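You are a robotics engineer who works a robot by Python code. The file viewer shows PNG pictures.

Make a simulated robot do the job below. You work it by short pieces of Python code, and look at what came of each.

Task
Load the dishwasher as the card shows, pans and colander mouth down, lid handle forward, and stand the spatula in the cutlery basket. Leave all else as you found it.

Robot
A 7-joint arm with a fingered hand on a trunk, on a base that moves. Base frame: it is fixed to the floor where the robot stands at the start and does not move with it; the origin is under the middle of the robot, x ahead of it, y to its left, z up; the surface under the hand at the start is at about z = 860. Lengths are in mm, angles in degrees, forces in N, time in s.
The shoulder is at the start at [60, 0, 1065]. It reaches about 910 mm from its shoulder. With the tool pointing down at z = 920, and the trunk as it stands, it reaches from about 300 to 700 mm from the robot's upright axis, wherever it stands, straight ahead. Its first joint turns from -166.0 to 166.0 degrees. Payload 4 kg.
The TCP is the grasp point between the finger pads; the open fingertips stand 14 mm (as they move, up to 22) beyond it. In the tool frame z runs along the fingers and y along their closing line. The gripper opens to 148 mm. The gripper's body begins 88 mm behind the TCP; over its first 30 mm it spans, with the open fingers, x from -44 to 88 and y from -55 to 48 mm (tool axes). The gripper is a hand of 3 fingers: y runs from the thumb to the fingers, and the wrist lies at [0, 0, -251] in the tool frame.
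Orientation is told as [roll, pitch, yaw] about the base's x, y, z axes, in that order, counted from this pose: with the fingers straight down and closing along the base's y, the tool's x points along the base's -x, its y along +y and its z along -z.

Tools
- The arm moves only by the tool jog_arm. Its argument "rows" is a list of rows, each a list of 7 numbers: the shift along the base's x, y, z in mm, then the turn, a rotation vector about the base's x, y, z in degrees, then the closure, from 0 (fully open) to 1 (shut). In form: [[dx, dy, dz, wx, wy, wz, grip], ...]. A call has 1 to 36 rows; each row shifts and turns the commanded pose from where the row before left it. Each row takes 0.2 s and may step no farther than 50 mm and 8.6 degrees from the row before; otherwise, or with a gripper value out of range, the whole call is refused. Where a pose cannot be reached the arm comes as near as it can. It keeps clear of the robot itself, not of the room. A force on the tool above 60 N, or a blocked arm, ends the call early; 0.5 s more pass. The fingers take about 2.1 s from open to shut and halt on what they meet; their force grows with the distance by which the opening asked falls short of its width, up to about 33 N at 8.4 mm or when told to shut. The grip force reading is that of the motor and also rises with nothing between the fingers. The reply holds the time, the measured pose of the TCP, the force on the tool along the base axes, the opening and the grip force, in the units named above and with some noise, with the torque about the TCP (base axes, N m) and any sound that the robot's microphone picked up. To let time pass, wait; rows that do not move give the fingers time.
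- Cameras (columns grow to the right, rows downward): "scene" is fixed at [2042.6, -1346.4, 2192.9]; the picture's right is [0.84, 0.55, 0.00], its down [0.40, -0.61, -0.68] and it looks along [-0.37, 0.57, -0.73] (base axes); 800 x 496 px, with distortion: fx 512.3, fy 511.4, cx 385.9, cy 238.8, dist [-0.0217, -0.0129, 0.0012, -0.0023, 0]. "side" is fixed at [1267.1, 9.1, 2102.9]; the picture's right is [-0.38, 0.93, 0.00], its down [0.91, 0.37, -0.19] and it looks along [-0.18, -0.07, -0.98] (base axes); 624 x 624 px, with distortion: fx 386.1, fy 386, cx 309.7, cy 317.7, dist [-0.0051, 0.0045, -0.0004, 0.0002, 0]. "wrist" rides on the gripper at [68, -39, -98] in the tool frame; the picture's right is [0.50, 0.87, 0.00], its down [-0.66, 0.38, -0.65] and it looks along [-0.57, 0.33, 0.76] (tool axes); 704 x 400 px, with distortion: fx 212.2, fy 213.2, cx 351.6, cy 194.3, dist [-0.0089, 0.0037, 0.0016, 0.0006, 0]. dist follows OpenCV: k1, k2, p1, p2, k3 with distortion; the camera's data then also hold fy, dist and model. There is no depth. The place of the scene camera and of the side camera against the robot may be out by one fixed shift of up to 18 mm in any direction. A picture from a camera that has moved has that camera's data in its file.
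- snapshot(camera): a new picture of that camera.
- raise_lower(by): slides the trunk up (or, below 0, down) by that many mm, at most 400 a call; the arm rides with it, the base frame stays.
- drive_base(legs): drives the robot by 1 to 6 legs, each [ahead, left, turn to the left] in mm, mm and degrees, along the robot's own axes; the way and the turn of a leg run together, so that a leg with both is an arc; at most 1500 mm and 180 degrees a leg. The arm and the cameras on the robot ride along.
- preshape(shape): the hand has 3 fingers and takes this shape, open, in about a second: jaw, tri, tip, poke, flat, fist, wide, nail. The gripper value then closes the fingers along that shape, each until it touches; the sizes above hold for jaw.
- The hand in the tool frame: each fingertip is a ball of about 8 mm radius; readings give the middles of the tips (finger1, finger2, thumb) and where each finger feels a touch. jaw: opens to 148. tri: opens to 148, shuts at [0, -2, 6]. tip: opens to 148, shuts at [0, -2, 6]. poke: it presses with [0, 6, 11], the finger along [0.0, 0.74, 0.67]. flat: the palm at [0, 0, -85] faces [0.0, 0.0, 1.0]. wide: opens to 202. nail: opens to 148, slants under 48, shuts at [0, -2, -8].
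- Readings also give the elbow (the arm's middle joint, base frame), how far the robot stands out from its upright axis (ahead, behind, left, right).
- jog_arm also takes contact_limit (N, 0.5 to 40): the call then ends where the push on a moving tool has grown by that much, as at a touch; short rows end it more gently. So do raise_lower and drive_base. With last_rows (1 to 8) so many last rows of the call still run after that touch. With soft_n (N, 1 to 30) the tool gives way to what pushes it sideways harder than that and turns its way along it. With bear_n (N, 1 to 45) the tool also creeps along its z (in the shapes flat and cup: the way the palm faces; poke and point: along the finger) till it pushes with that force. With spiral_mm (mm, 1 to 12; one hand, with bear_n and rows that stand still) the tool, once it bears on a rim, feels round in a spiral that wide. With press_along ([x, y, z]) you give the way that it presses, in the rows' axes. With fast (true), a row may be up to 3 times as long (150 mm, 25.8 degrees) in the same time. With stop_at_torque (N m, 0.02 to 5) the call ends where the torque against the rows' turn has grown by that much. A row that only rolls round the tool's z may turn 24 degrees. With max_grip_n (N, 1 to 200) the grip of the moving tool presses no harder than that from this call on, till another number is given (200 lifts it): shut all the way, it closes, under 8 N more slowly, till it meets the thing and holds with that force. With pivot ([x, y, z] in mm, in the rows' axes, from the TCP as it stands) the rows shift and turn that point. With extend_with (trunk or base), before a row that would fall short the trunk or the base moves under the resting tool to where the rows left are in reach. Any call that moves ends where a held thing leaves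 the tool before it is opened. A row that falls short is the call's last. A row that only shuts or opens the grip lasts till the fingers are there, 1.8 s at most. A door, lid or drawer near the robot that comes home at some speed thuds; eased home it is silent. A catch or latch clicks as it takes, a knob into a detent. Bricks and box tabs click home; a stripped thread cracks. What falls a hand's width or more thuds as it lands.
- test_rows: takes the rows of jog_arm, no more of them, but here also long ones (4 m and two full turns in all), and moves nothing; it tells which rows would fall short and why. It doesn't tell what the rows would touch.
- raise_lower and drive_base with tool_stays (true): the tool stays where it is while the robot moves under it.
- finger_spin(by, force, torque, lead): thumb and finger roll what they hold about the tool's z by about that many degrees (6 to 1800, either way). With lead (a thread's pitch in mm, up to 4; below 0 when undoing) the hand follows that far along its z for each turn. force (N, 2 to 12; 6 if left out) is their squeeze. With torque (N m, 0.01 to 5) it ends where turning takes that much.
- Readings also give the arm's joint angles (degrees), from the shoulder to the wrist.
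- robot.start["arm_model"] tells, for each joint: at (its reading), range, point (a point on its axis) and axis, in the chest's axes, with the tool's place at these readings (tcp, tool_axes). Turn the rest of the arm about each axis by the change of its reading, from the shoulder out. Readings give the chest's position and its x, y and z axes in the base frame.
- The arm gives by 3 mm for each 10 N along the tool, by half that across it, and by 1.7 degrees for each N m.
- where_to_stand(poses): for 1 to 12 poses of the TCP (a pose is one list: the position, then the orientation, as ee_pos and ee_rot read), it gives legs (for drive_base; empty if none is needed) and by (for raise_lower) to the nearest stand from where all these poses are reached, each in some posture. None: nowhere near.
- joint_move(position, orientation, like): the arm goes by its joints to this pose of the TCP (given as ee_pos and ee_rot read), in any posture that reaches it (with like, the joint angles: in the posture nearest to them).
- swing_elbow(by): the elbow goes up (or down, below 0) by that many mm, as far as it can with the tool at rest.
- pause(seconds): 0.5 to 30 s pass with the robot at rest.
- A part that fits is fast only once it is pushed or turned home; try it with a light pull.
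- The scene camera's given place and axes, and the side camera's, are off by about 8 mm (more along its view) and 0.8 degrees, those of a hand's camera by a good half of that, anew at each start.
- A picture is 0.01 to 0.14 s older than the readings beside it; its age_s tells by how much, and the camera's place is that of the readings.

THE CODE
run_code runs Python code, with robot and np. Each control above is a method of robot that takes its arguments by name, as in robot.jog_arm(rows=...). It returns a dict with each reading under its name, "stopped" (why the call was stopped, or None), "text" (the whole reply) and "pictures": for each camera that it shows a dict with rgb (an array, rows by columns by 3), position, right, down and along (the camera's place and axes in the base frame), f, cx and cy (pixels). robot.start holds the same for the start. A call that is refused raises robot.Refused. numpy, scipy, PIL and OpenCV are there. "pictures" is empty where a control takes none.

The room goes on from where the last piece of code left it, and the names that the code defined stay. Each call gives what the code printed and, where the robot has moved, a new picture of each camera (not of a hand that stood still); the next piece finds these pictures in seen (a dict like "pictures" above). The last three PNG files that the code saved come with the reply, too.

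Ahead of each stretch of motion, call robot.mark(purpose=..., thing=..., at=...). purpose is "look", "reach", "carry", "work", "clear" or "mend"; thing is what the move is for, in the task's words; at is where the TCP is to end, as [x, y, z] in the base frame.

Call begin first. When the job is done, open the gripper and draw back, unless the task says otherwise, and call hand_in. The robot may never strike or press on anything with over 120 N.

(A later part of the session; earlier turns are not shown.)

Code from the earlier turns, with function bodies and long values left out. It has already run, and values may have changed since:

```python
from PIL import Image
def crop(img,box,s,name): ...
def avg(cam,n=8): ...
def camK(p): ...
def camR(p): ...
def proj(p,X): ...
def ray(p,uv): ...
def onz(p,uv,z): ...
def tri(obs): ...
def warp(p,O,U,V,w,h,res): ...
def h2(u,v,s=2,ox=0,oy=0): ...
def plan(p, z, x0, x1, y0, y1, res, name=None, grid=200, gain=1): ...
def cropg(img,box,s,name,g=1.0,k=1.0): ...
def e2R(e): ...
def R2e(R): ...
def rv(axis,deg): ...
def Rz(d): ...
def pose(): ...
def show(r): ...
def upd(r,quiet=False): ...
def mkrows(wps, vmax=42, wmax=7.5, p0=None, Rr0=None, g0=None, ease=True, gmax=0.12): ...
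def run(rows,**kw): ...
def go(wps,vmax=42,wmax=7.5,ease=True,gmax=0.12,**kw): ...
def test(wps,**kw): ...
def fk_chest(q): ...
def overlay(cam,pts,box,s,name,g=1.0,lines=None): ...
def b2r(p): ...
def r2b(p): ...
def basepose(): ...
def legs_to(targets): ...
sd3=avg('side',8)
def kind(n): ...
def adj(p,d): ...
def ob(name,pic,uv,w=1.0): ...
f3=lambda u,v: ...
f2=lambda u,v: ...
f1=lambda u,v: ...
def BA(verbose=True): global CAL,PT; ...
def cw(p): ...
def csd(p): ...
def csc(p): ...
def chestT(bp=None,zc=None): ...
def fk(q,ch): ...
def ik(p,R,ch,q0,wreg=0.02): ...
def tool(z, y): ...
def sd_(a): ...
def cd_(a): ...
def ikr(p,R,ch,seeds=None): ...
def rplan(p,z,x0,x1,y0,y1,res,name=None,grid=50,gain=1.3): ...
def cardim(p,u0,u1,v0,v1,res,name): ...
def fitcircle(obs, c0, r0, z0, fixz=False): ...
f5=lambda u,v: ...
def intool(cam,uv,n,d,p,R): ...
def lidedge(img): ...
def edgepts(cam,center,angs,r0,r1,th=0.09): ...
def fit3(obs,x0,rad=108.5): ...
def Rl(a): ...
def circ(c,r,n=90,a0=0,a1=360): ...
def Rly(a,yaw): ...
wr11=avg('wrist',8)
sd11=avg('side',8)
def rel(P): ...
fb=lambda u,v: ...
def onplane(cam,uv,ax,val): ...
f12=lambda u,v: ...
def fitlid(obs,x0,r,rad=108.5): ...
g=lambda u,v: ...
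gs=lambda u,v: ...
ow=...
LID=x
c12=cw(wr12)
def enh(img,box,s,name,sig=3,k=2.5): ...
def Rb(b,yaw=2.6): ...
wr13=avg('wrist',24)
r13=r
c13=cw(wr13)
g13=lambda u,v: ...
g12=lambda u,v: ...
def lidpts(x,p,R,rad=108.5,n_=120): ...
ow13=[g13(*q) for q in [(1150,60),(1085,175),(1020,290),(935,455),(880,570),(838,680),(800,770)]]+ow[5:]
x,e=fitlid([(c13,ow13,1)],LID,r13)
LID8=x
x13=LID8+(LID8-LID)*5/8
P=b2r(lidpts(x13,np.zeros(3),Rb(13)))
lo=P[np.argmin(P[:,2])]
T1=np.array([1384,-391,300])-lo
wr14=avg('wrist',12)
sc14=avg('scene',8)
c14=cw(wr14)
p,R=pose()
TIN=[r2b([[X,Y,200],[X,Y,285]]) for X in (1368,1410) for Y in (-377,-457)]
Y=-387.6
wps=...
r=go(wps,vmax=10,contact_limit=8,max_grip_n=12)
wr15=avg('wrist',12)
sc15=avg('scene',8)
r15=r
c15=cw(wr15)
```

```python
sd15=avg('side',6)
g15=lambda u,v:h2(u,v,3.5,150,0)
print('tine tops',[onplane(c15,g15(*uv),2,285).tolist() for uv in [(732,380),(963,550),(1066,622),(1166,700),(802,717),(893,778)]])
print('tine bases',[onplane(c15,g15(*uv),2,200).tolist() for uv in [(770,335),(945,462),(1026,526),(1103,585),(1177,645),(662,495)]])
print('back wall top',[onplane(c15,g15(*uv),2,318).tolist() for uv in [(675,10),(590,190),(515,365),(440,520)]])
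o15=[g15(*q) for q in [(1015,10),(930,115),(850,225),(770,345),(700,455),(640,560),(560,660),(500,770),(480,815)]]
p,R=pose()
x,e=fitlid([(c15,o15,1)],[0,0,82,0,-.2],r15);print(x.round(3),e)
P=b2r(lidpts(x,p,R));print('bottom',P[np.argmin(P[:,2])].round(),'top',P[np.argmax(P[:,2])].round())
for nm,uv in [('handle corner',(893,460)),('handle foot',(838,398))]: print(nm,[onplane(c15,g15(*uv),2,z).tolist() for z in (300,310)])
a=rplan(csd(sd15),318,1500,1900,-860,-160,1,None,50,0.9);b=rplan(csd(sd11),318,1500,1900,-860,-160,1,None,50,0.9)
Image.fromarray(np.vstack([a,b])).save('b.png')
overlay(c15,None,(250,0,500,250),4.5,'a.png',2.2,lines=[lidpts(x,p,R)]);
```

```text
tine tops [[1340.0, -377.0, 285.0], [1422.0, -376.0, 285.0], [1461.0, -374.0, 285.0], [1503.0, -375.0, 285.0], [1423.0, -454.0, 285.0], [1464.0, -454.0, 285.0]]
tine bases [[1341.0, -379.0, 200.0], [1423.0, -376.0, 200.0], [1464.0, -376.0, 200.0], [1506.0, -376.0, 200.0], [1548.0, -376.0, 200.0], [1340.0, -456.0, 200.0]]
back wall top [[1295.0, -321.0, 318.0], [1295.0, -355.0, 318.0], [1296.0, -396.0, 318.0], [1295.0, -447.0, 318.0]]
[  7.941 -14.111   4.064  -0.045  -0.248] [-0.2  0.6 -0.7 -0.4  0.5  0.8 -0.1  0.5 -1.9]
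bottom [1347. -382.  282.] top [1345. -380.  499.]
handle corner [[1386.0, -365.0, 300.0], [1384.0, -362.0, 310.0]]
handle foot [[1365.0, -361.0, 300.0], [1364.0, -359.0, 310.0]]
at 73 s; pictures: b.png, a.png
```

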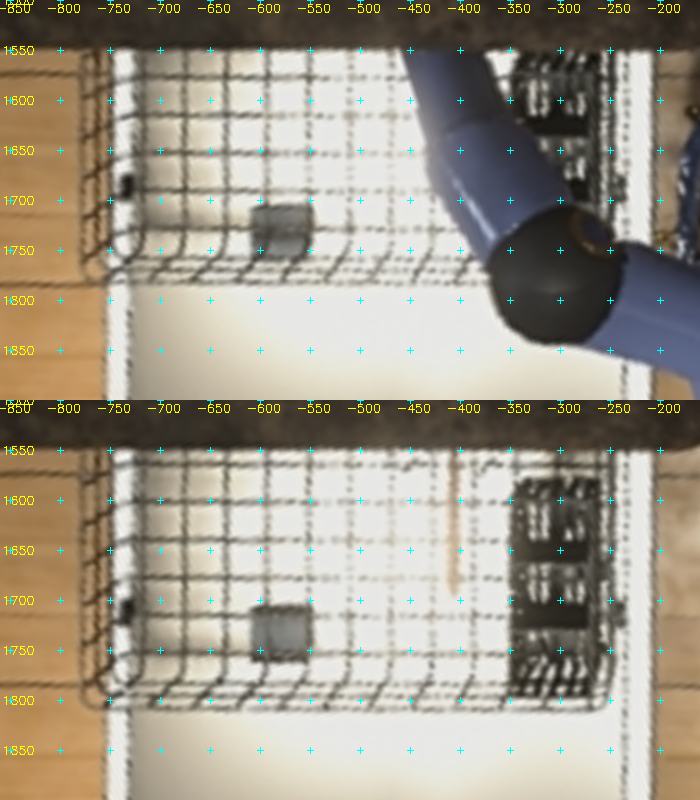

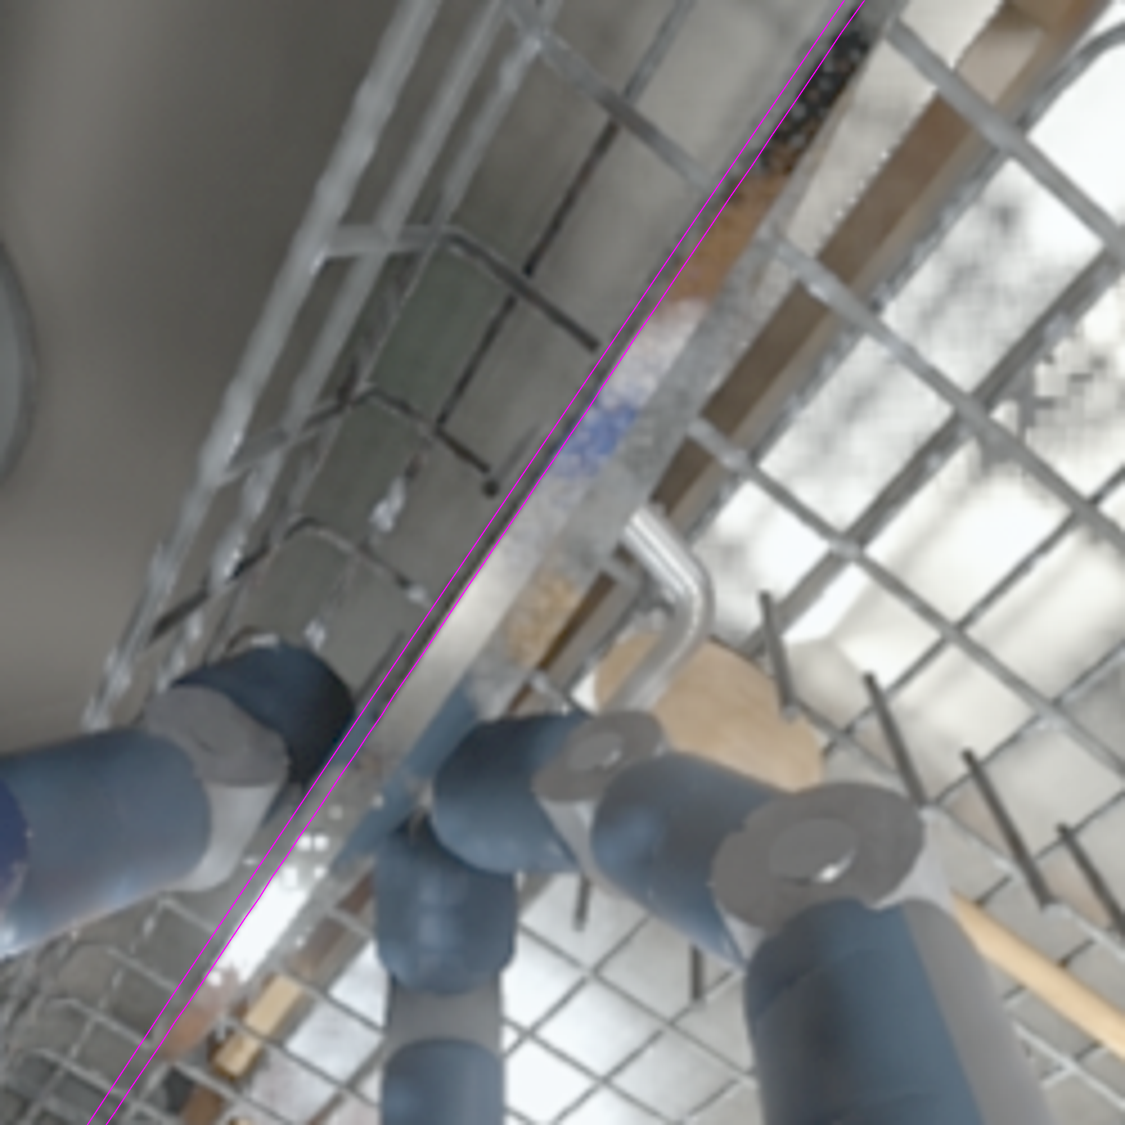

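```python
robot.mark(purpose='work',thing='lid',at=r2b([1332,Y,390]).tolist())
rows=mkrows([(r2b([1360,Y,392]),Rb(19),0.76)],gmax=0.08,ease=False)
p,R=r2b([1360,Y,392]),Rb(19)
rows+=mkrows([(r2b([1332,Y,390]),Rb(19),0.76)],vmax=15,ease=False,p0=p,Rr0=R,g0=0.76)
print(len(rows))
r=run(rows);print(b2r(r['ee_pos']),r['fingertips'])
wr16=avg('wrist',12);sc16=avg('scene',8);sd16=avg('side',6);r16=r;c16=cw(wr16)
cropg(wr16['rgb'],(150,0,550,300),3.5,'a.png',2.2)
rplan(c16,200,1200,1700,-700,-200,0.5,'b.png',50,2.1);
overlay(csc(sc16),None,(360,260,470,380),9,'c.png',1.6);
```

```text
5
t 75.1 stop: None pos [1364.2, -245.5, 386.8] rot [-18.8, 0.3, -81.3] F [0.4, 0.6, 0.6] M [0.01, 0.0, 0.02] open 39.9 gf 1.0
  q [24.3, 53.6, -23.8, 89.1, 9.7, 27.7, -138.5] elbow [1636.7, -79.4, 837.0] base [1737.8, 251.3, -84.7] trunk [-99.0, 491.0]
   {'touch': [None, None, [0.2, -26.1, -7.2]], "joints allow a turn about the tool's z of": [350.0, -80.0], 'stops so far': 1}
[1331.06503193 -386.7528549   386.8       ] [[25.9, 14.5, 6.1], [-21.6, 13.4, 5.9], [0.5, -27.0, 6.8]]
at 75 s; pictures: scene, wrist, side, a.png, b.png, c.png
```

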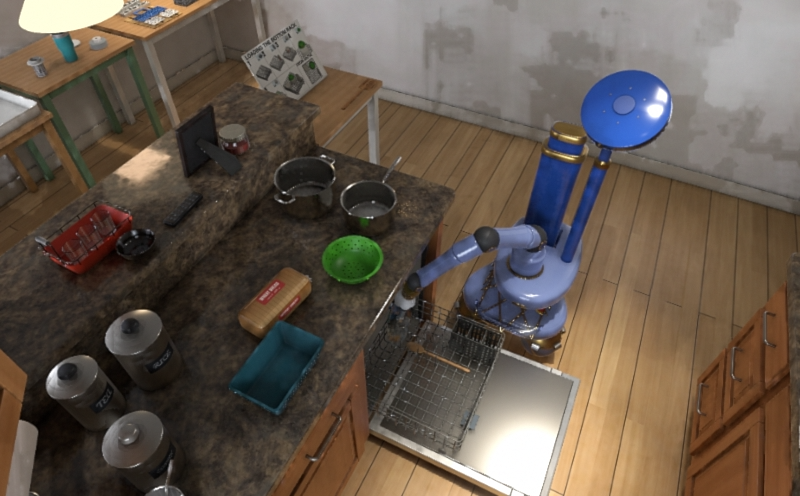

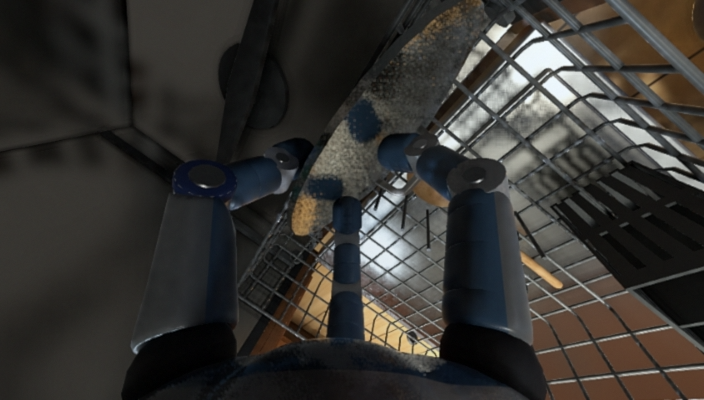

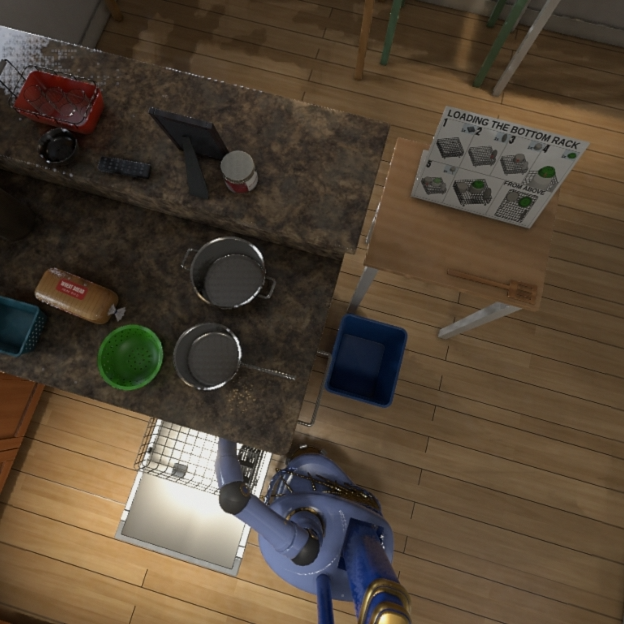

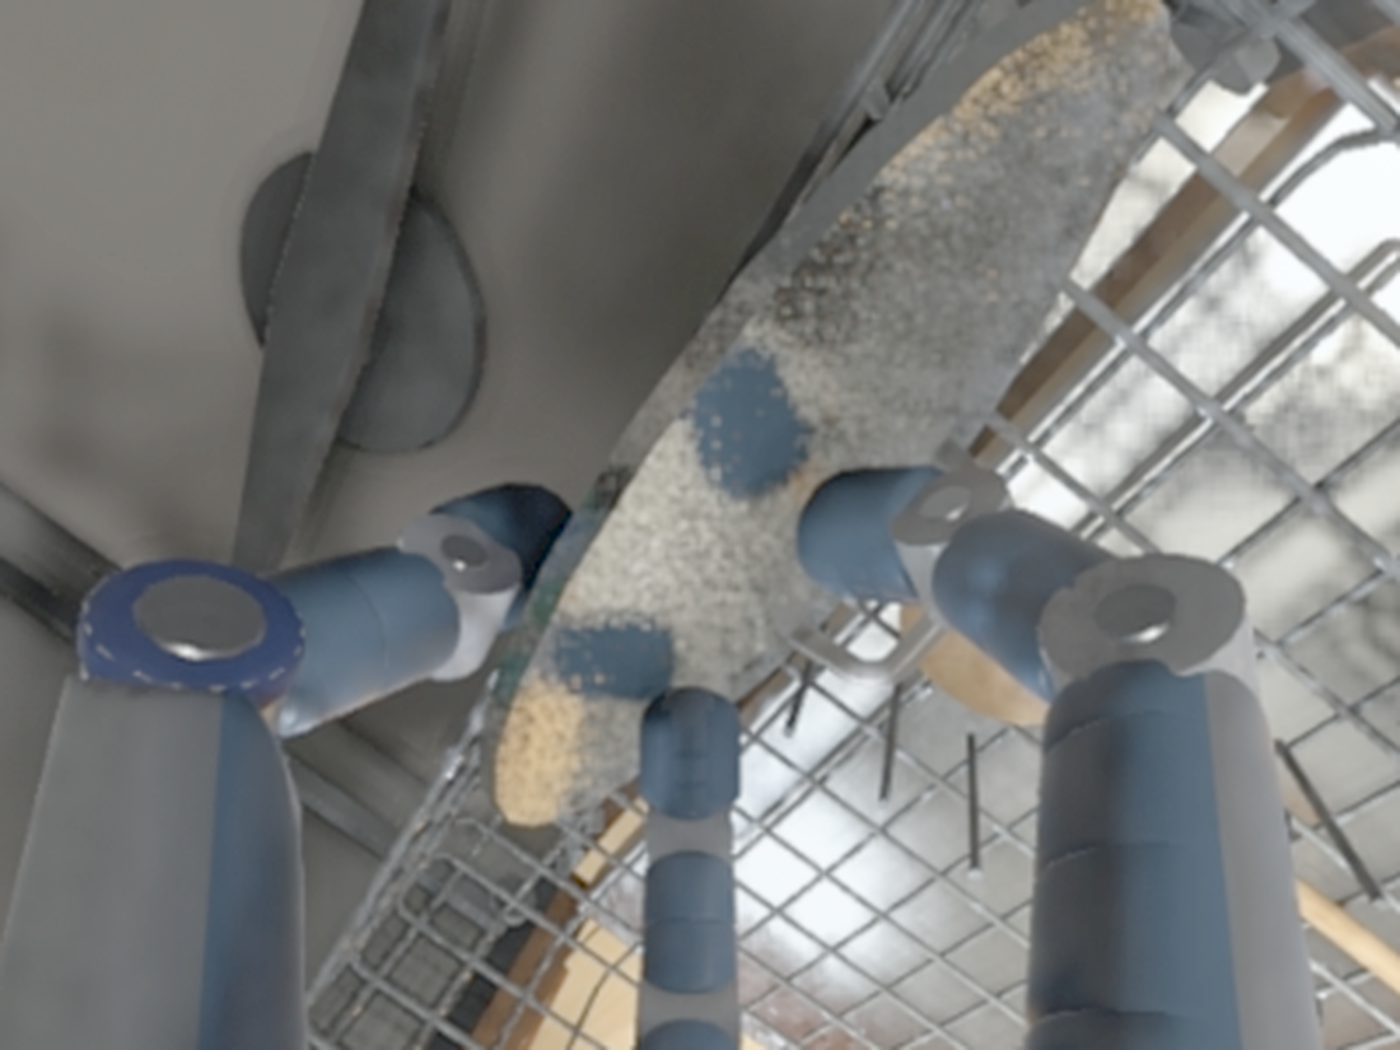

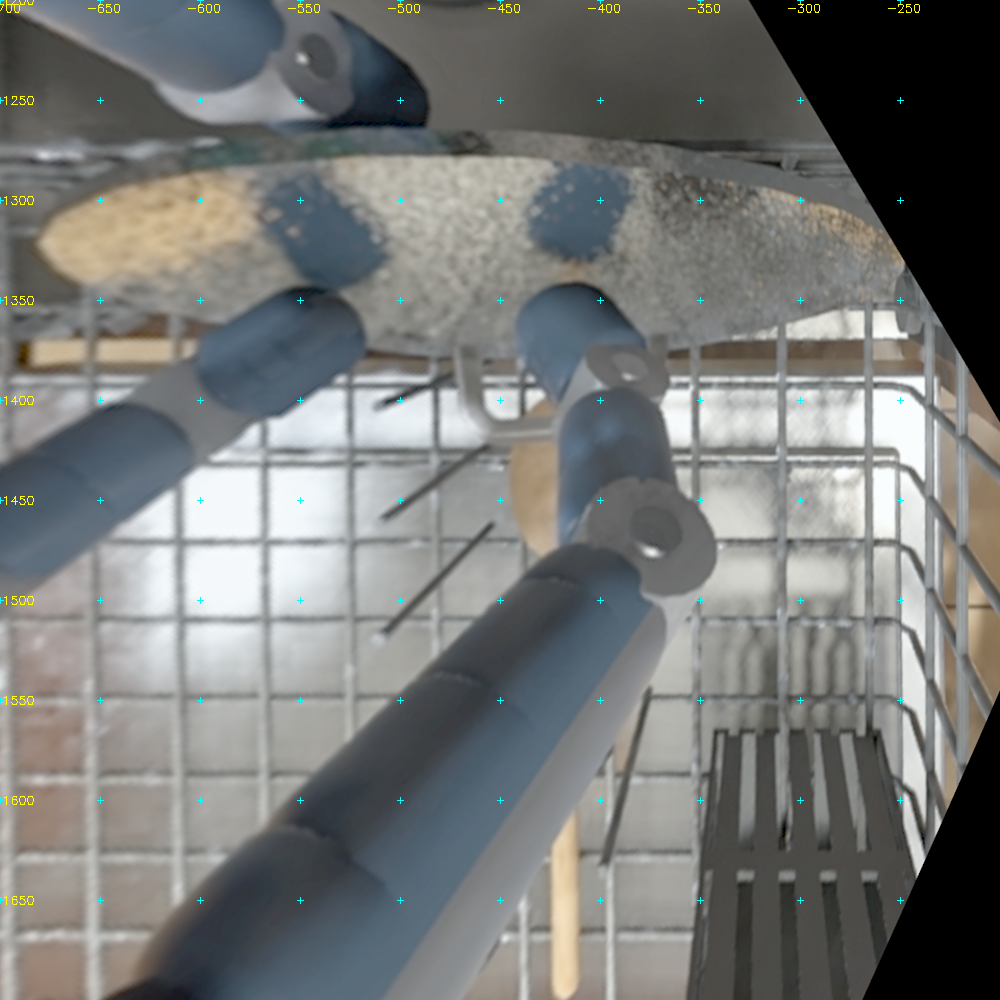

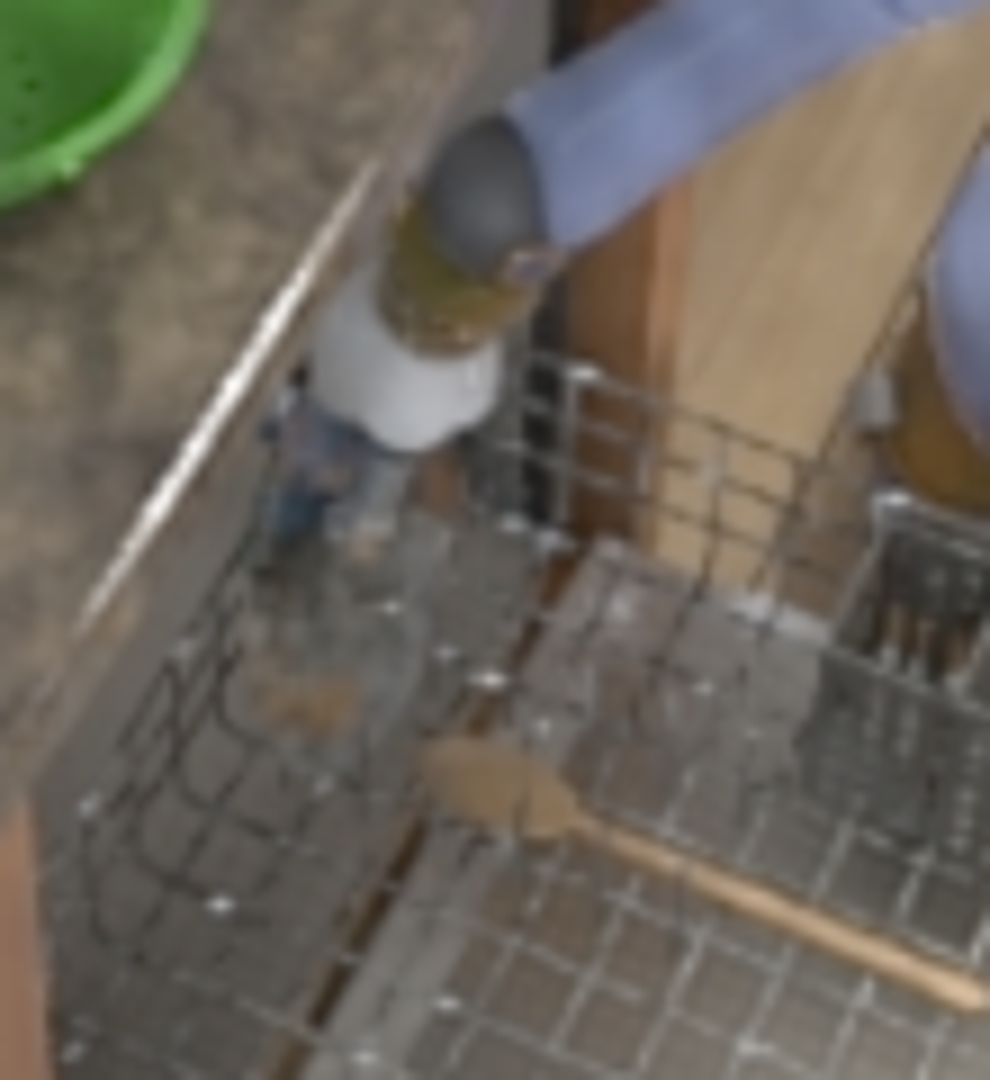

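```python
sdA=avg('side',24);scA=avg('scene',24);cS=csd(sdA);cC=csc(scA)
cropg(sdA['rgb'],(85,225,310,400),6,'a.png',1.7);cropg(scA['rgb'],(262,145,412,295),8,'b.png',1.8)
cropg(wr11['rgb'],(480,220,704,400),6,'c.png',1.9)
```

```text
at 75 s; pictures: a.png, b.png, c.png
```

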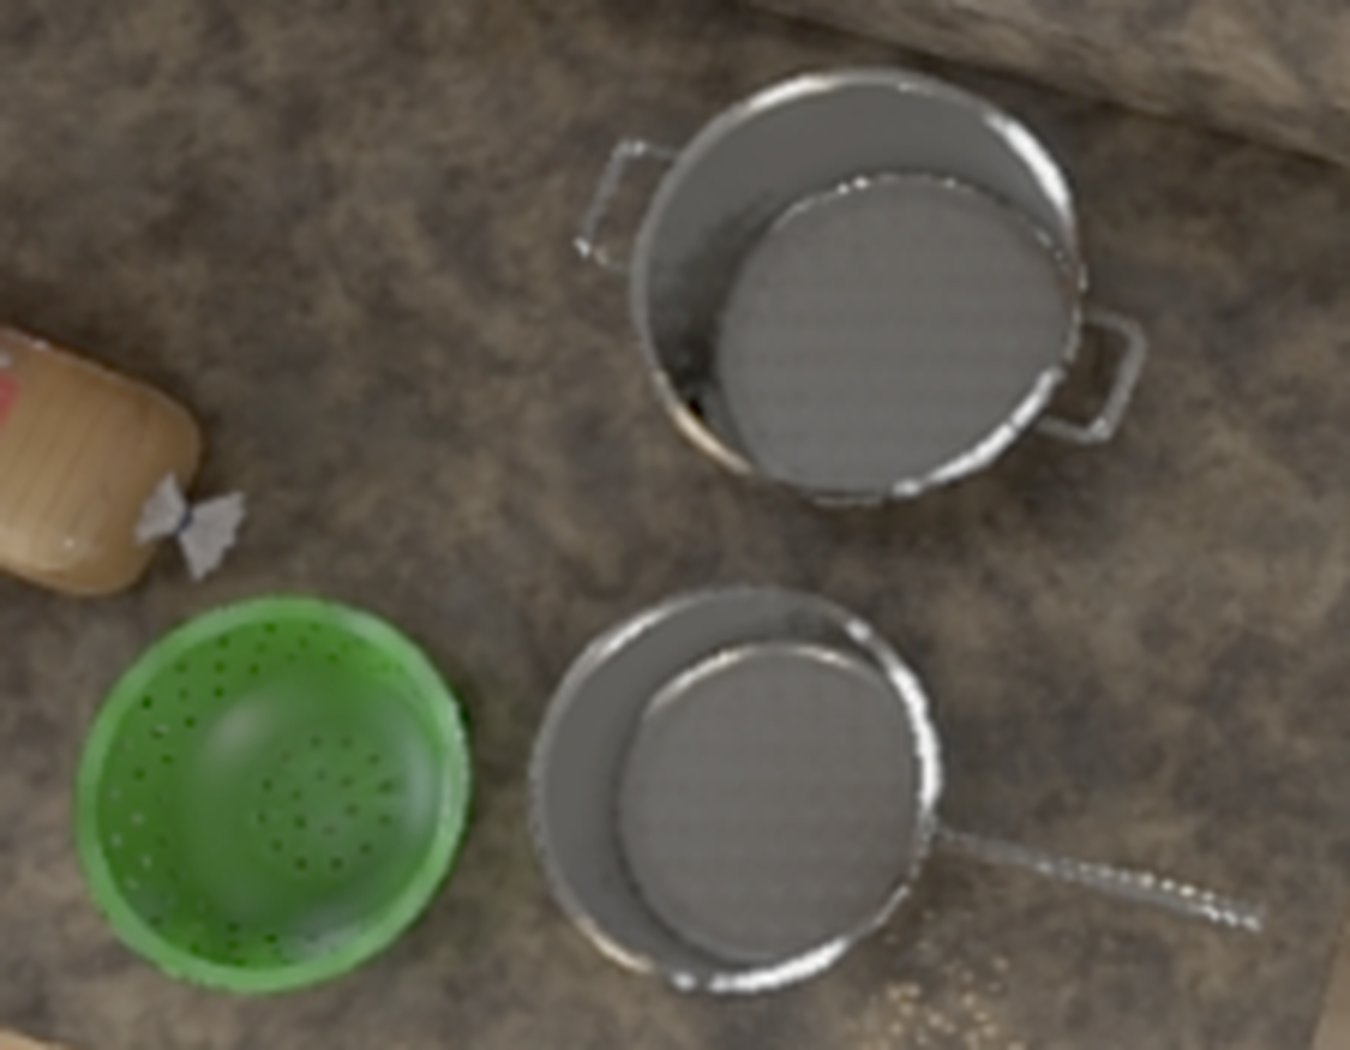

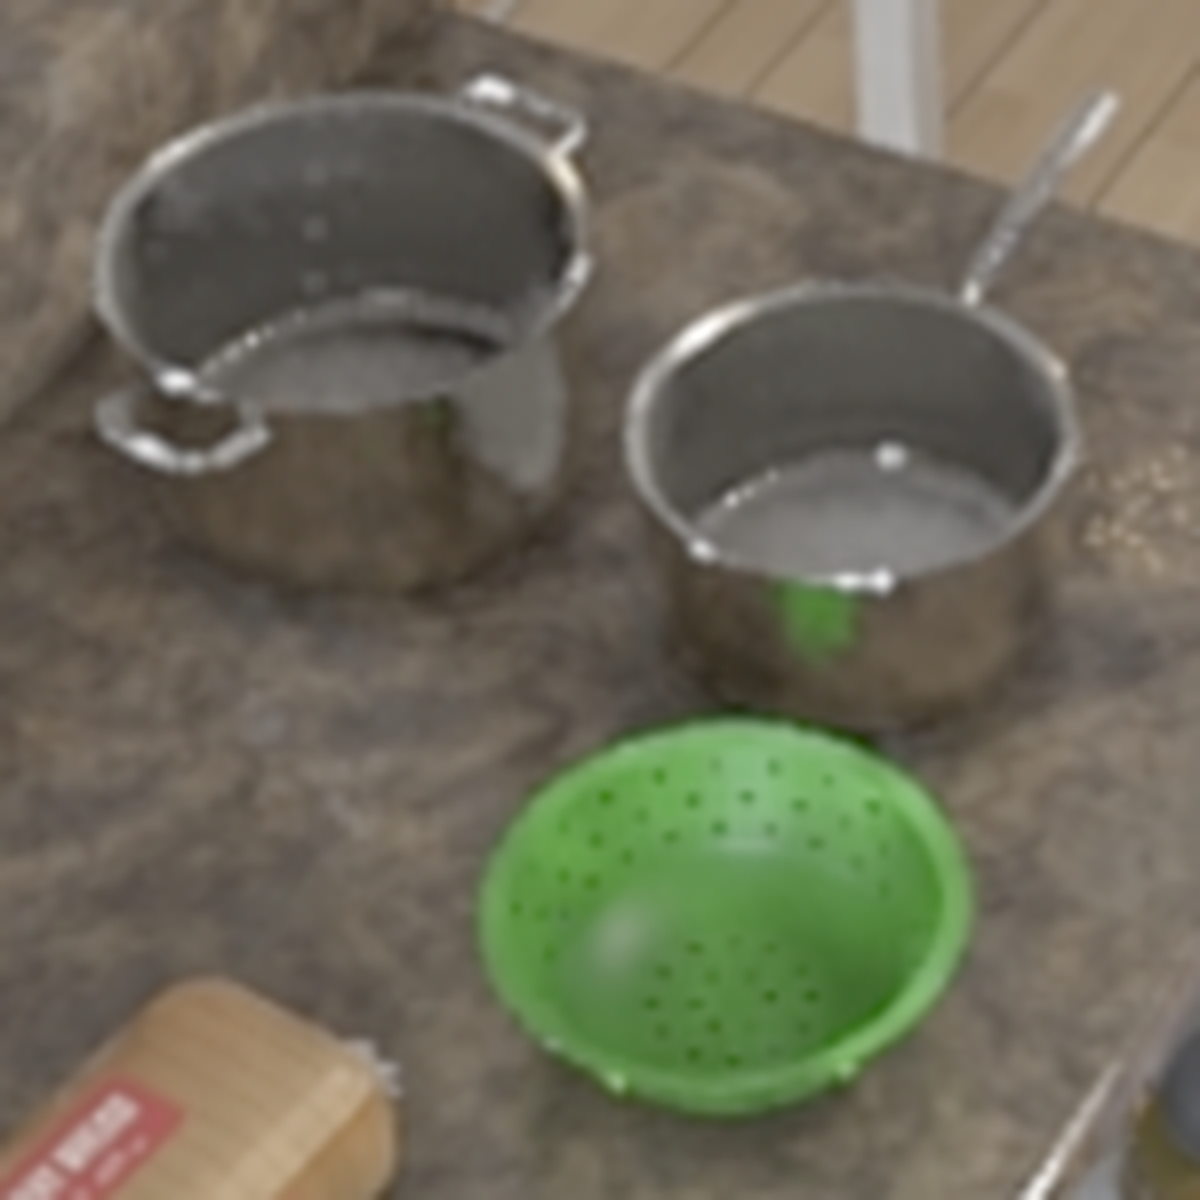

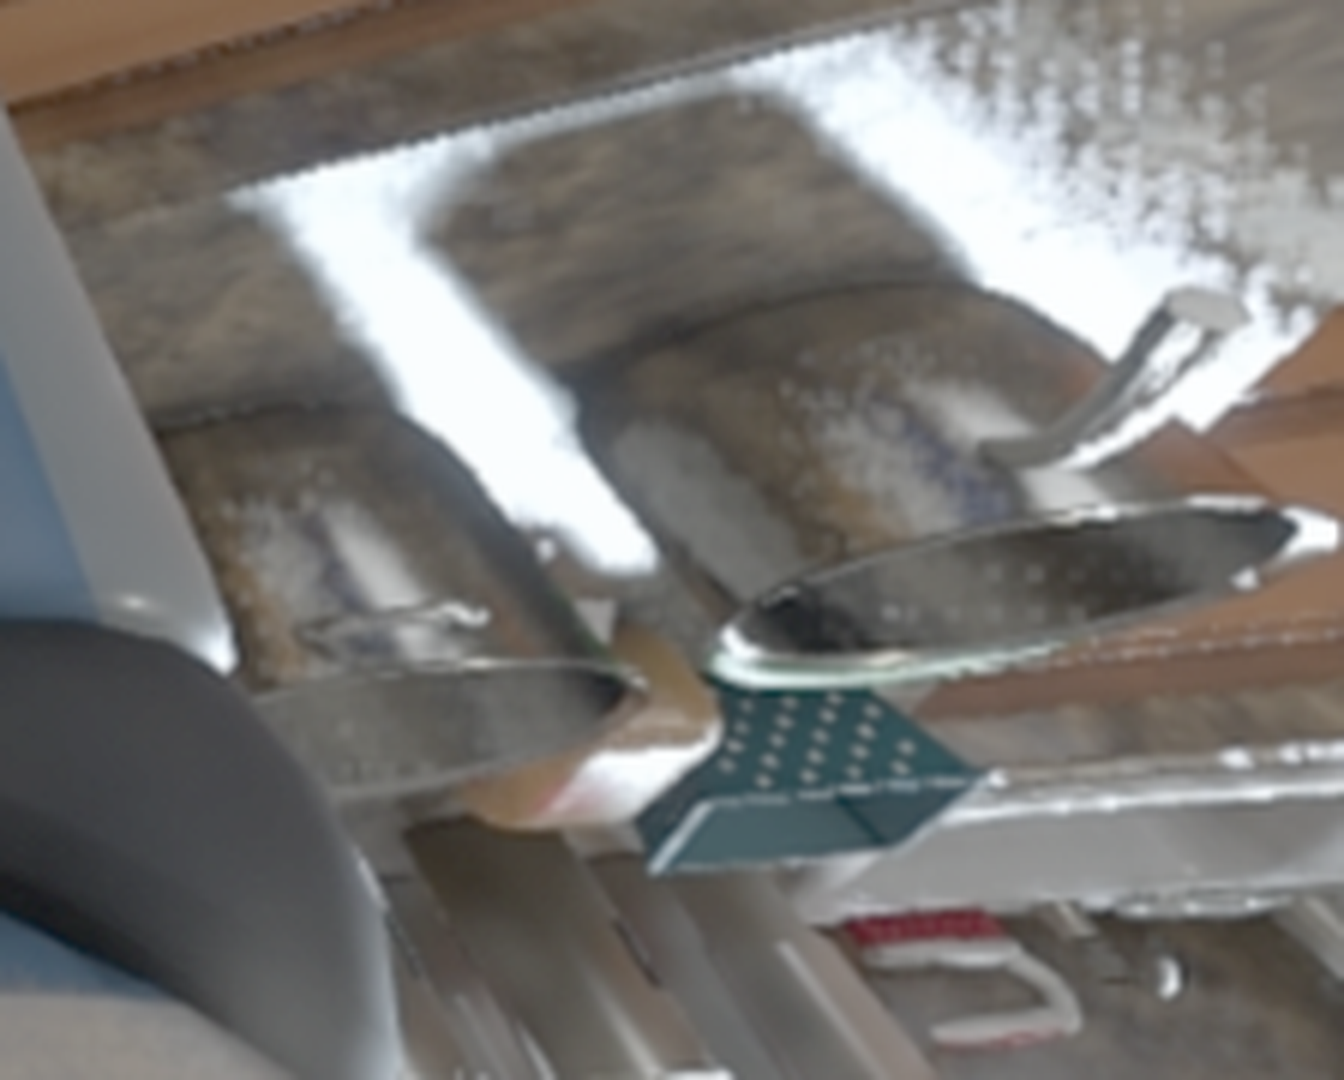

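```python
ga=lambda u,v:h2(u,v,6,85,225); gb=lambda u,v:h2(u,v,8,262,145); gc=lambda u,v:h2(u,v,6,480,220); c11=cw(wr11)
A=lambda L:[ga(*q) for q in L];B=lambda L:[gb(*q) for q in L]
print('pot rim',fitcircle([(cS,A([(630,290),(680,150),(770,85),(870,66),(1010,115),(1086,280),(1040,425),(930,490),(850,503),(720,462),(655,380)])),(cC,B([(97,275),(150,158),(260,103),(370,88),(500,115),(575,175),(592,250),(545,335),(430,395),(300,412),(190,395),(120,345)]))],(988,-437),107,1033))
print('sp rim',fitcircle([(cS,A([(530,790),(580,655),(680,595),(750,585),(865,622),(942,770),(900,905),(800,980),(720,994),(610,960),(550,880)])),(cC,B([(626,425),(680,335),(770,292),(870,281),(1000,310),(1065,370),(1082,430),(1035,520),(930,575),(830,590),(720,565),(650,505)]))],(1234,-423),95,1012))
print('col rim',fitcircle([(cS,A([(76,800),(120,675),(210,605),(290,594),(390,625),(471,760),(430,895),(340,972),(250,994),(150,960),(95,890)])),(cC,B([(479,915),(530,795),(630,735),(745,716),(880,755),(955,840),(974,905),(935,1010),(850,1080),(730,1108),(610,1085),(520,1015)]))],(1298,-653),95,970))
for nm,a,b in [('near h back',(1132,328),(490,90)),('near h front',(1098,433),(578,127)),('far h back',(627,150),(108,418)),('far h front',(585,245),(200,463)),('sp end',(1260,918),(1108,100)),('sp root',(935,830),(968,298))]:
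    X,e=tri([(cS,ga(*a)),(cC,gb(*b))]);print(nm,b2r(X).round(1),e)
print('sp end3',[b2r(v).round(1) if i==0 else v for i,v in enumerate(tri([(cS,ga(1260,918)),(cC,gb(1108,100)),(c11,gc(1205,308))]))])
print('h front3',[b2r(v).round(1) if i==0 else v for i,v in enumerate(tri([(cS,ga(1098,433)),(cC,gb(578,127)),(c11,gc(468,612))]))])
print('pot inner bottom',fitcircle([(cS,A([(718,350),(760,240),(850,185),(910,177),(1000,205),(1060,265),(750,455)]))],(988,-437),95,915,True))
print('sp inner bottom',fitcircle([(cS,A([(620,810),(655,705),(730,657),(790,648),(870,675),(650,900),(730,955)]))],(1234,-423),85,915,True))
print('pot side',[onplane(c11,gc(*q),1,-460).tolist() for q in [(400,415),(450,462),(490,520),(545,595),(600,660),(645,690)]])
print('sp side L',[onplane(c11,gc(*q),1,-380).tolist() for q in [(575,400),(600,470),(655,550),(712,660)]],'R',[onplane(c11,gc(*q),1,-470).tolist() for q in [(980,290),(1110,360),(1340,530)]])
print('sp handle',[onplane(c11,gc(*q),0,X).tolist() for q,X in [((1205,308),1229),((1150,385),1230),((1090,440),1231),((1000,452),1233)]], 'width',onplane(c11,gc(1165,300),1,-165),onplane(c11,gc(1248,318),1,-165),'thick',onplane(c11,gc(1210,290),1,-165),onplane(c11,gc(1200,328),1,-165))
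print('bar edge',[onplane(cS,h2(*q),2,1088) for q in [(708,505),(400,420)]],'wall foot',[onplane(cS,h2(*q),2,910) for q in [(685,518),(400,440)]],'counter end',[onplane(cS,h2(*q),2,910) for q in [(685,518),(582,895)]])
```

```text
pot rim (array([ 986.6, -436.2,  110.7, 1037.2]), np.float64(1.51))
sp rim (array([1233.6, -422.3,   97.3, 1017. ]), np.float64(1.06))
col rim (array([1297.2, -651.5,   98.5,  976.3]), np.float64(2.31))
near h back [ 974.9 -303.1 1027.3] [3.6, 3.6]
near h front [1026.4 -305.4 1024.3] [0.8, 0.8]
far h back [ 953.2 -569.6 1029.3] [1.5, 1.5]
far h front [1004.  -574.3 1027.8] [0.6, 0.6]
sp end [1227.9 -166.1 1012.8] [1.4, 1.4]
sp root [1232.6 -323.8 1014.5] [4.1, 4.1]
sp end3 [array([1227.3, -163.1, 1006. ]), [4.0, 3.5, 3.6]]
h front3 [array([1025.8, -304.3, 1020.8]), [2.2, 1.8, 2.2]]
pot inner bottom (array([ 986.1, -442.3,   96.7,  915. ]), np.float64(0.6))
sp inner bottom (array([1234.2, -429. ,   80.2,  915. ]), np.float64(0.63))
pot side [[1093.0, -460.0, 882.0], [1100.0, -460.0, 910.0], [1099.0, -460.0, 940.0], [1100.0, -460.0, 976.0], [1102.0, -460.0, 1005.0], [1111.0, -460.0, 1019.0]]
sp side L [[1141.0, -380.0, 919.0], [1130.0, -380.0, 951.0], [1127.0, -380.0, 986.0], [1116.0, -380.0, 1029.0]] R [[1357.0, -470.0, 871.0], [1371.0, -470.0, 912.0], [1376.0, -470.0, 989.0]]
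sp handle [[1229.0, -162.0, 1003.0], [1230.0, -216.0, 1005.0], [1231.0, -269.0, 1002.0], [1233.0, -324.0, 986.0]] width [1225. -165.  998.] [1236. -165. 1007.] thick [1236. -165.  997.] [1225. -165. 1007.]
bar edge [array([ 852., -100., 1088.]), array([ 846., -556., 1088.])] wall foot [array([ 813., -129.,  910.]), array([ 809., -621.,  910.])] counter end [array([ 813., -129.,  910.]), array([1424., -126.,  910.])]
at 75 s; pictures: none, as the robot has not moved
```

```python
bp=np.array([1138.3,622.8,-148.1])
for uv in [(700,118),(600,140),(520,195),(465,360),(500,590),(600,850),(800,1003)]:
    print([rel(onz(csd(sd3),fb(*uv),z))[:2].tolist() for z in (840,880)])
def hand(az,beta,lat=0):
    # hinge plane with mouth side toward azimuth az; beta: lean of the wrist toward the mouth side; fingers on the mouth side; lat: lean toward az+90
    m=np.array([cd_(az),sd_(az),0]);l=np.array([-sd_(az),cd_(az),0]);up=np.array([0,0,1.])
    a=(m*sd_(beta)+up*cd_(beta))*cd_(lat)+l*sd_(lat);y=m*cd_(beta)-up*sd_(beta)
    return tool(-a,y)
def chain(wps,ch,q0):
    q=np.array(q0,float)
    for w in wps:
        q,e,a=ik(r2b(w[0]),w[1],ch,q,0.01);pts=fk(q,ch)[2]
        print(np.round(w[0]),'q',q.round(),'err',round(e,1),round(a,1),'elbow',b2r(pts[3]).round(),'wrist',b2r(pts[5]).round(),'d',np.linalg.norm(pts[5]-pts[1]).round())
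    return q
AZ=-94.7
ch=chestT([1605,80,-105],1155)
q=chain([([1500,-330,1150],hand(-90,0)),([1250,-250,1180],hand(AZ,-40)),([1005,-250,1050],hand(AZ,-62)),([1000,-312,1020],hand(AZ,-62)),([1003,-335,1110],hand(AZ,-55)),([1010,-370,1180],hand(AZ,-45)),([1050,-310,1280],hand(AZ,-45)),([1200,-290,1305],hand(AZ,-35)),([1450,-360,1305],hand(-50,-10)),([1630,-420,1250],hand(0,10))],ch,[0,0,0,100,0,80,-60])
ch=chestT([1605,80,-105],600)
q=chain([([1630,-420,695],hand(0,10)),([1560,-600,600],hand(0,25,10)),([1360,-615,470],hand(0,30,13)),([1476,-615,470],hand(0,30,13)),([1708,-615,340],hand(0,25,15)),([1575,-621,225],hand(0,37,13))],ch,q)
```

```text
[[220.0, -11.0], [222.0, 11.0]]
[[225.0, 58.0], [227.0, 77.0]]
[[206.0, 121.0], [209.0, 139.0]]
[[117.0, 193.0], [123.0, 209.0]]
[[-22.0, 222.0], [-12.0, 237.0]]
[[-182.0, 219.0], [-167.0, 233.0]]
[[-296.0, 134.0], [-278.0, 152.0]]
[1500 -330 1150] q [ -1.   2.  -0. 110.   0.  68. -14.] err 0.0 0.0 elbow [1577.  -27. 1490.] wrist [1500. -330. 1401.] d 438.0
[1250 -250 1180] q [ 38.   1. -19. 117.  47.  54. -92.] err 0.0 0.0 elbow [1550.    7. 1491.] wrist [1263.  -89. 1372.] d 407.0
[1005 -250 1050] q [  68.   52.   -3.   75.   74.   68. -121.] err 0.0 0.0 elbow [1303.  -12. 1333.] wrist [1023.  -29. 1168.] d 569.0
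[1000 -312 1020] q [  63.   57.   -1.   70.   76.   62. -120.] err 0.0 0.0 elbow [1292.  -40. 1305.] wrist [1018.  -91. 1138.] d 583.0
[1003 -335 1110] q [  57.   49.   -5.   64.   65.   63. -101.] err 0.0 0.0 elbow [1323.  -59. 1348.] wrist [1020. -130. 1254.] d 598.0
[1010 -370 1180] q [ 51.  50.  -9.  45.  50.  71. -77.] err 0.0 0.0 elbow [1332.  -88. 1346.] wrist [1025. -193. 1357.] d 637.0
[1050 -310 1280] q [ 55.  36.  -6.  52.  47.  78. -74.] err 0.0 0.0 elbow [1375.  -50. 1407.] wrist [1065. -133. 1457.] d 625.0
[1200 -290 1305] q [ 49.   9.  -2.  82.  32.  73. -67.] err 0.0 0.0 elbow [1509.  -16. 1482.] wrist [1212. -147. 1510.] d 545.0
[1450 -360 1305] q [ 20.   5.  10.  80.   8.  91. -64.] err 0.0 0.0 elbow [1556.  -37. 1487.] wrist [1422. -327. 1552.] d 554.0
[1630 -420 1250] q [-14.  16.  16.  76. -14.  91. -76.] err 0.0 0.0 elbow [1597. -105. 1469.] wrist [1674. -420. 1497.] d 565.0
[1630 -420  695] q [-18.  16.  10.  76. -12.  91. -77.] err 0.0 0.0 elbow [1603. -103.  914.] wrist [1674. -420.  942.] d 565.0
[1560 -600  600] q [-22.  43.   2.  52. -28.  78. -80.] err 0.0 0.0 elbow [1620. -234.  820.] wrist [1664. -556.  824.] d 625.0
[1360 -615  470] q [ -5.  50.  -2.  65. -33.  50. -85.] err 0.0 0.0 elbow [1541. -256.  787.] wrist [1482. -559.  681.] d 596.0
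[1476 -615  470] q [-17.  48.  -2.  69. -35.  54. -74.] err 0.0 0.0 elbow [1597. -254.  796.] wrist [1598. -559.  681.] d 586.0
[1708 -615  340] q [-36.  66.  -0.  57. -34.  56. -53.] err 0.0 0.0 elbow [1706. -278.  705.] wrist [1810. -550.  559.] d 615.0
[1575 -621  225] q [-30.  82.  -6.  51. -43.  52. -51.] err 0.0 0.0 elbow [1676. -305.  611.] wrist [1722. -565.  420.] d 628.0
at 75 s; pictures: none, as the robot has not moved
```

```python
bp=np.array([1138.3,622.8,-148.1])
for uv in [(520,180),(482,130),(420,140),(345,135),(300,170),(228,215),(222,280),(235,370),(300,570),(380,715)]:
    print([rel(onz(csd(sd3),fb(*uv),z))[:2].tolist() for z in (150,200,250)])
X,e=tri([(c13,h2(928,315,5,400,0)),(c14,(641,12))]);print(b2r(X),e)
X,e=tri([(c13,(660,103)),(c14,(668,122))]);print(b2r(X),e)
cropg(wr13['rgb'],(560,0,704,130),7,'a.png',1.5);cropg(scA['rgb'],(445,245,585,375),8,'b.png',1.4)
```

```text
[[176.0, -192.0], [179.0, -169.0], [182.0, -147.0]]
[[234.0, -173.0], [236.0, -151.0], [237.0, -129.0]]
[[243.0, -109.0], [244.0, -89.0], [245.0, -69.0]]
[[269.0, -38.0], [269.0, -19.0], [270.0, -1.0]]
[[248.0, 18.0], [249.0, 35.0], [250.0, 52.0]]
[[226.0, 103.0], [227.0, 118.0], [229.0, 133.0]]
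[[167.0, 130.0], [170.0, 144.0], [173.0, 159.0]]
[[80.0, 147.0], [85.0, 161.0], [90.0, 175.0]]
[[-117.0, 150.0], [-107.0, 164.0], [-97.0, 178.0]]
[[-264.0, 122.0], [-250.0, 136.0], [-236.0, 151.0]]
[1309.56754761 -435.5749131   879.83475013] [27.3, 27.3]
[ 665.87005673 -642.12781624 1430.56043623] [24.6, 24.6]
at 75 s; pictures: a.png, b.png
```

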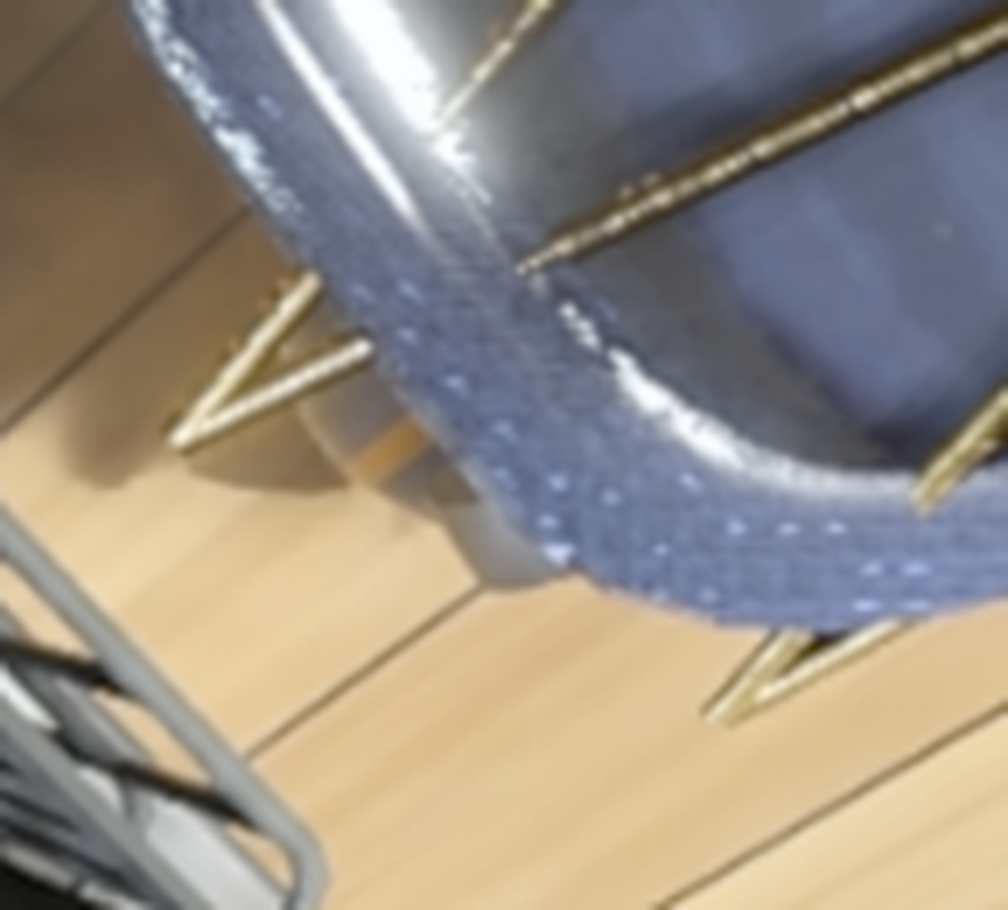

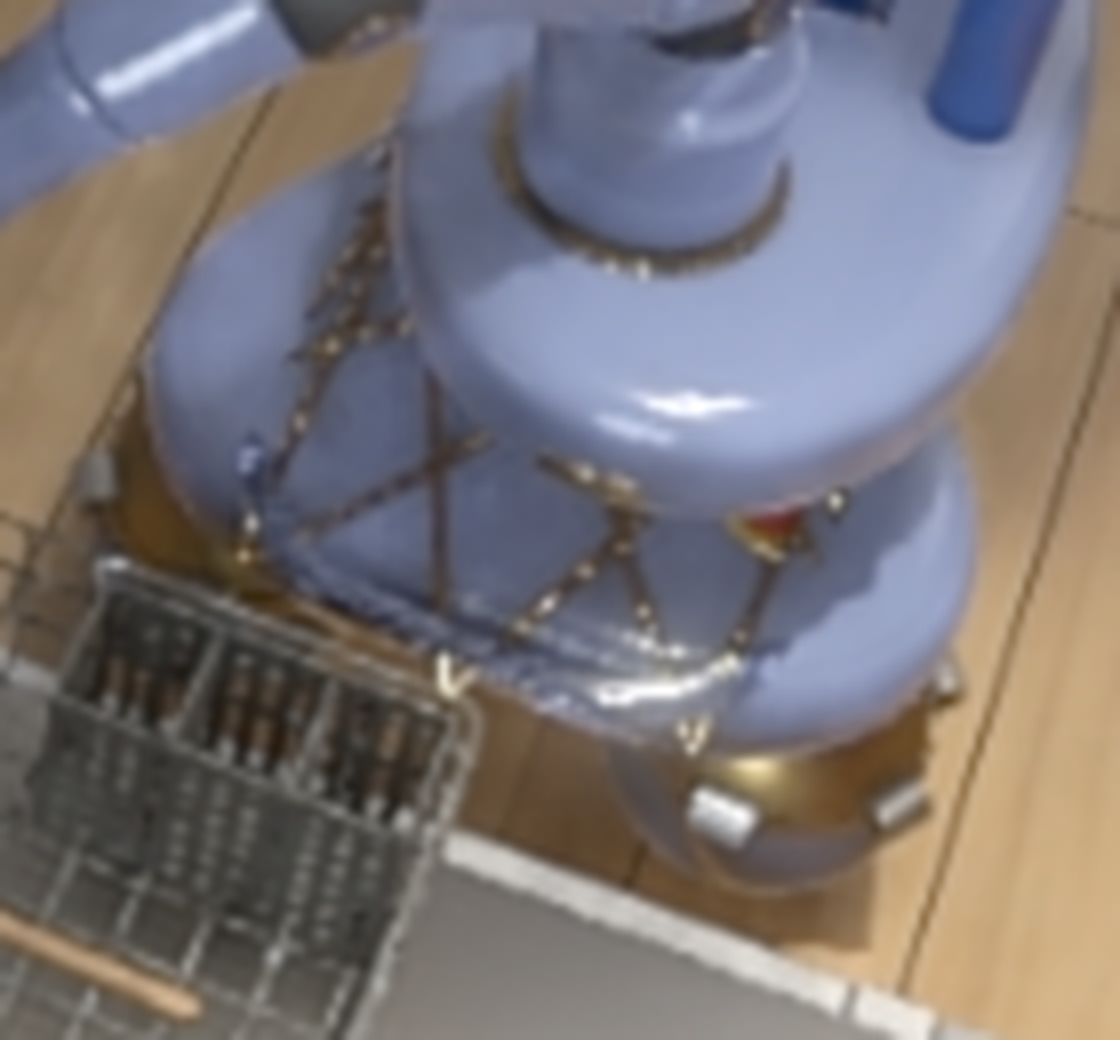

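```python
Y=-387
wps=[(r2b([1331,Y,397]),Rb(22),0.58),(r2b([1337,Y,422]),Rb(29),0.56)]
rows=mkrows(wps,vmax=12,gmax=0.09,ease=False)
rows+=mkrows([(r2b([1420,Y,470]),Rb(26,0),0.56),(r2b([1550,-385,560]),hand(-35,8),0.6),(r2b([1640,-350,640]),hand(-90,-12),0.62)],p0=wps[-1][0],Rr0=wps[-1][1],g0=0.56)
print(len(rows),robot.test_rows(rows=rows)['text'])
robot.mark(purpose='clear',thing='lid',at=r2b([1640,-350,640]).tolist())
r=run(rows,max_grip_n=200)
wr17=avg('wrist',12);sc17=avg('scene',12);r17=r;c17=cw(wr17)
cropg(sc17['rgb'],(360,280,520,440),7,'a.png',1.6)
```

```text
22 every row is in reach
fingertips at the last pose, as now bent (base frame): [[1696.0, -191.0, 638.0], [1648.0, -194.0, 638.0], [1666.0, -153.0, 629.0]]
t 80.1 stop: None pos [1668.0, -177.6, 640.6] rot [11.6, -0.3, -174.1] F [0.2, 0.6, -0.5] M [0.0, -0.01, 0.01] open 56.7 gf 0.1
  q [-48.2, -5.6, -64.3, 119.5, -2.4, 51.6, -15.9] elbow [1712.3, 172.4, 1003.8] base [1737.8, 251.3, -84.7] trunk [-99.0, 491.0]
   {"joints allow a turn about the tool's z of": [190.0, -210.0], 'stops so far': 1}
at 80 s; pictures: scene, wrist, side, a.png
```

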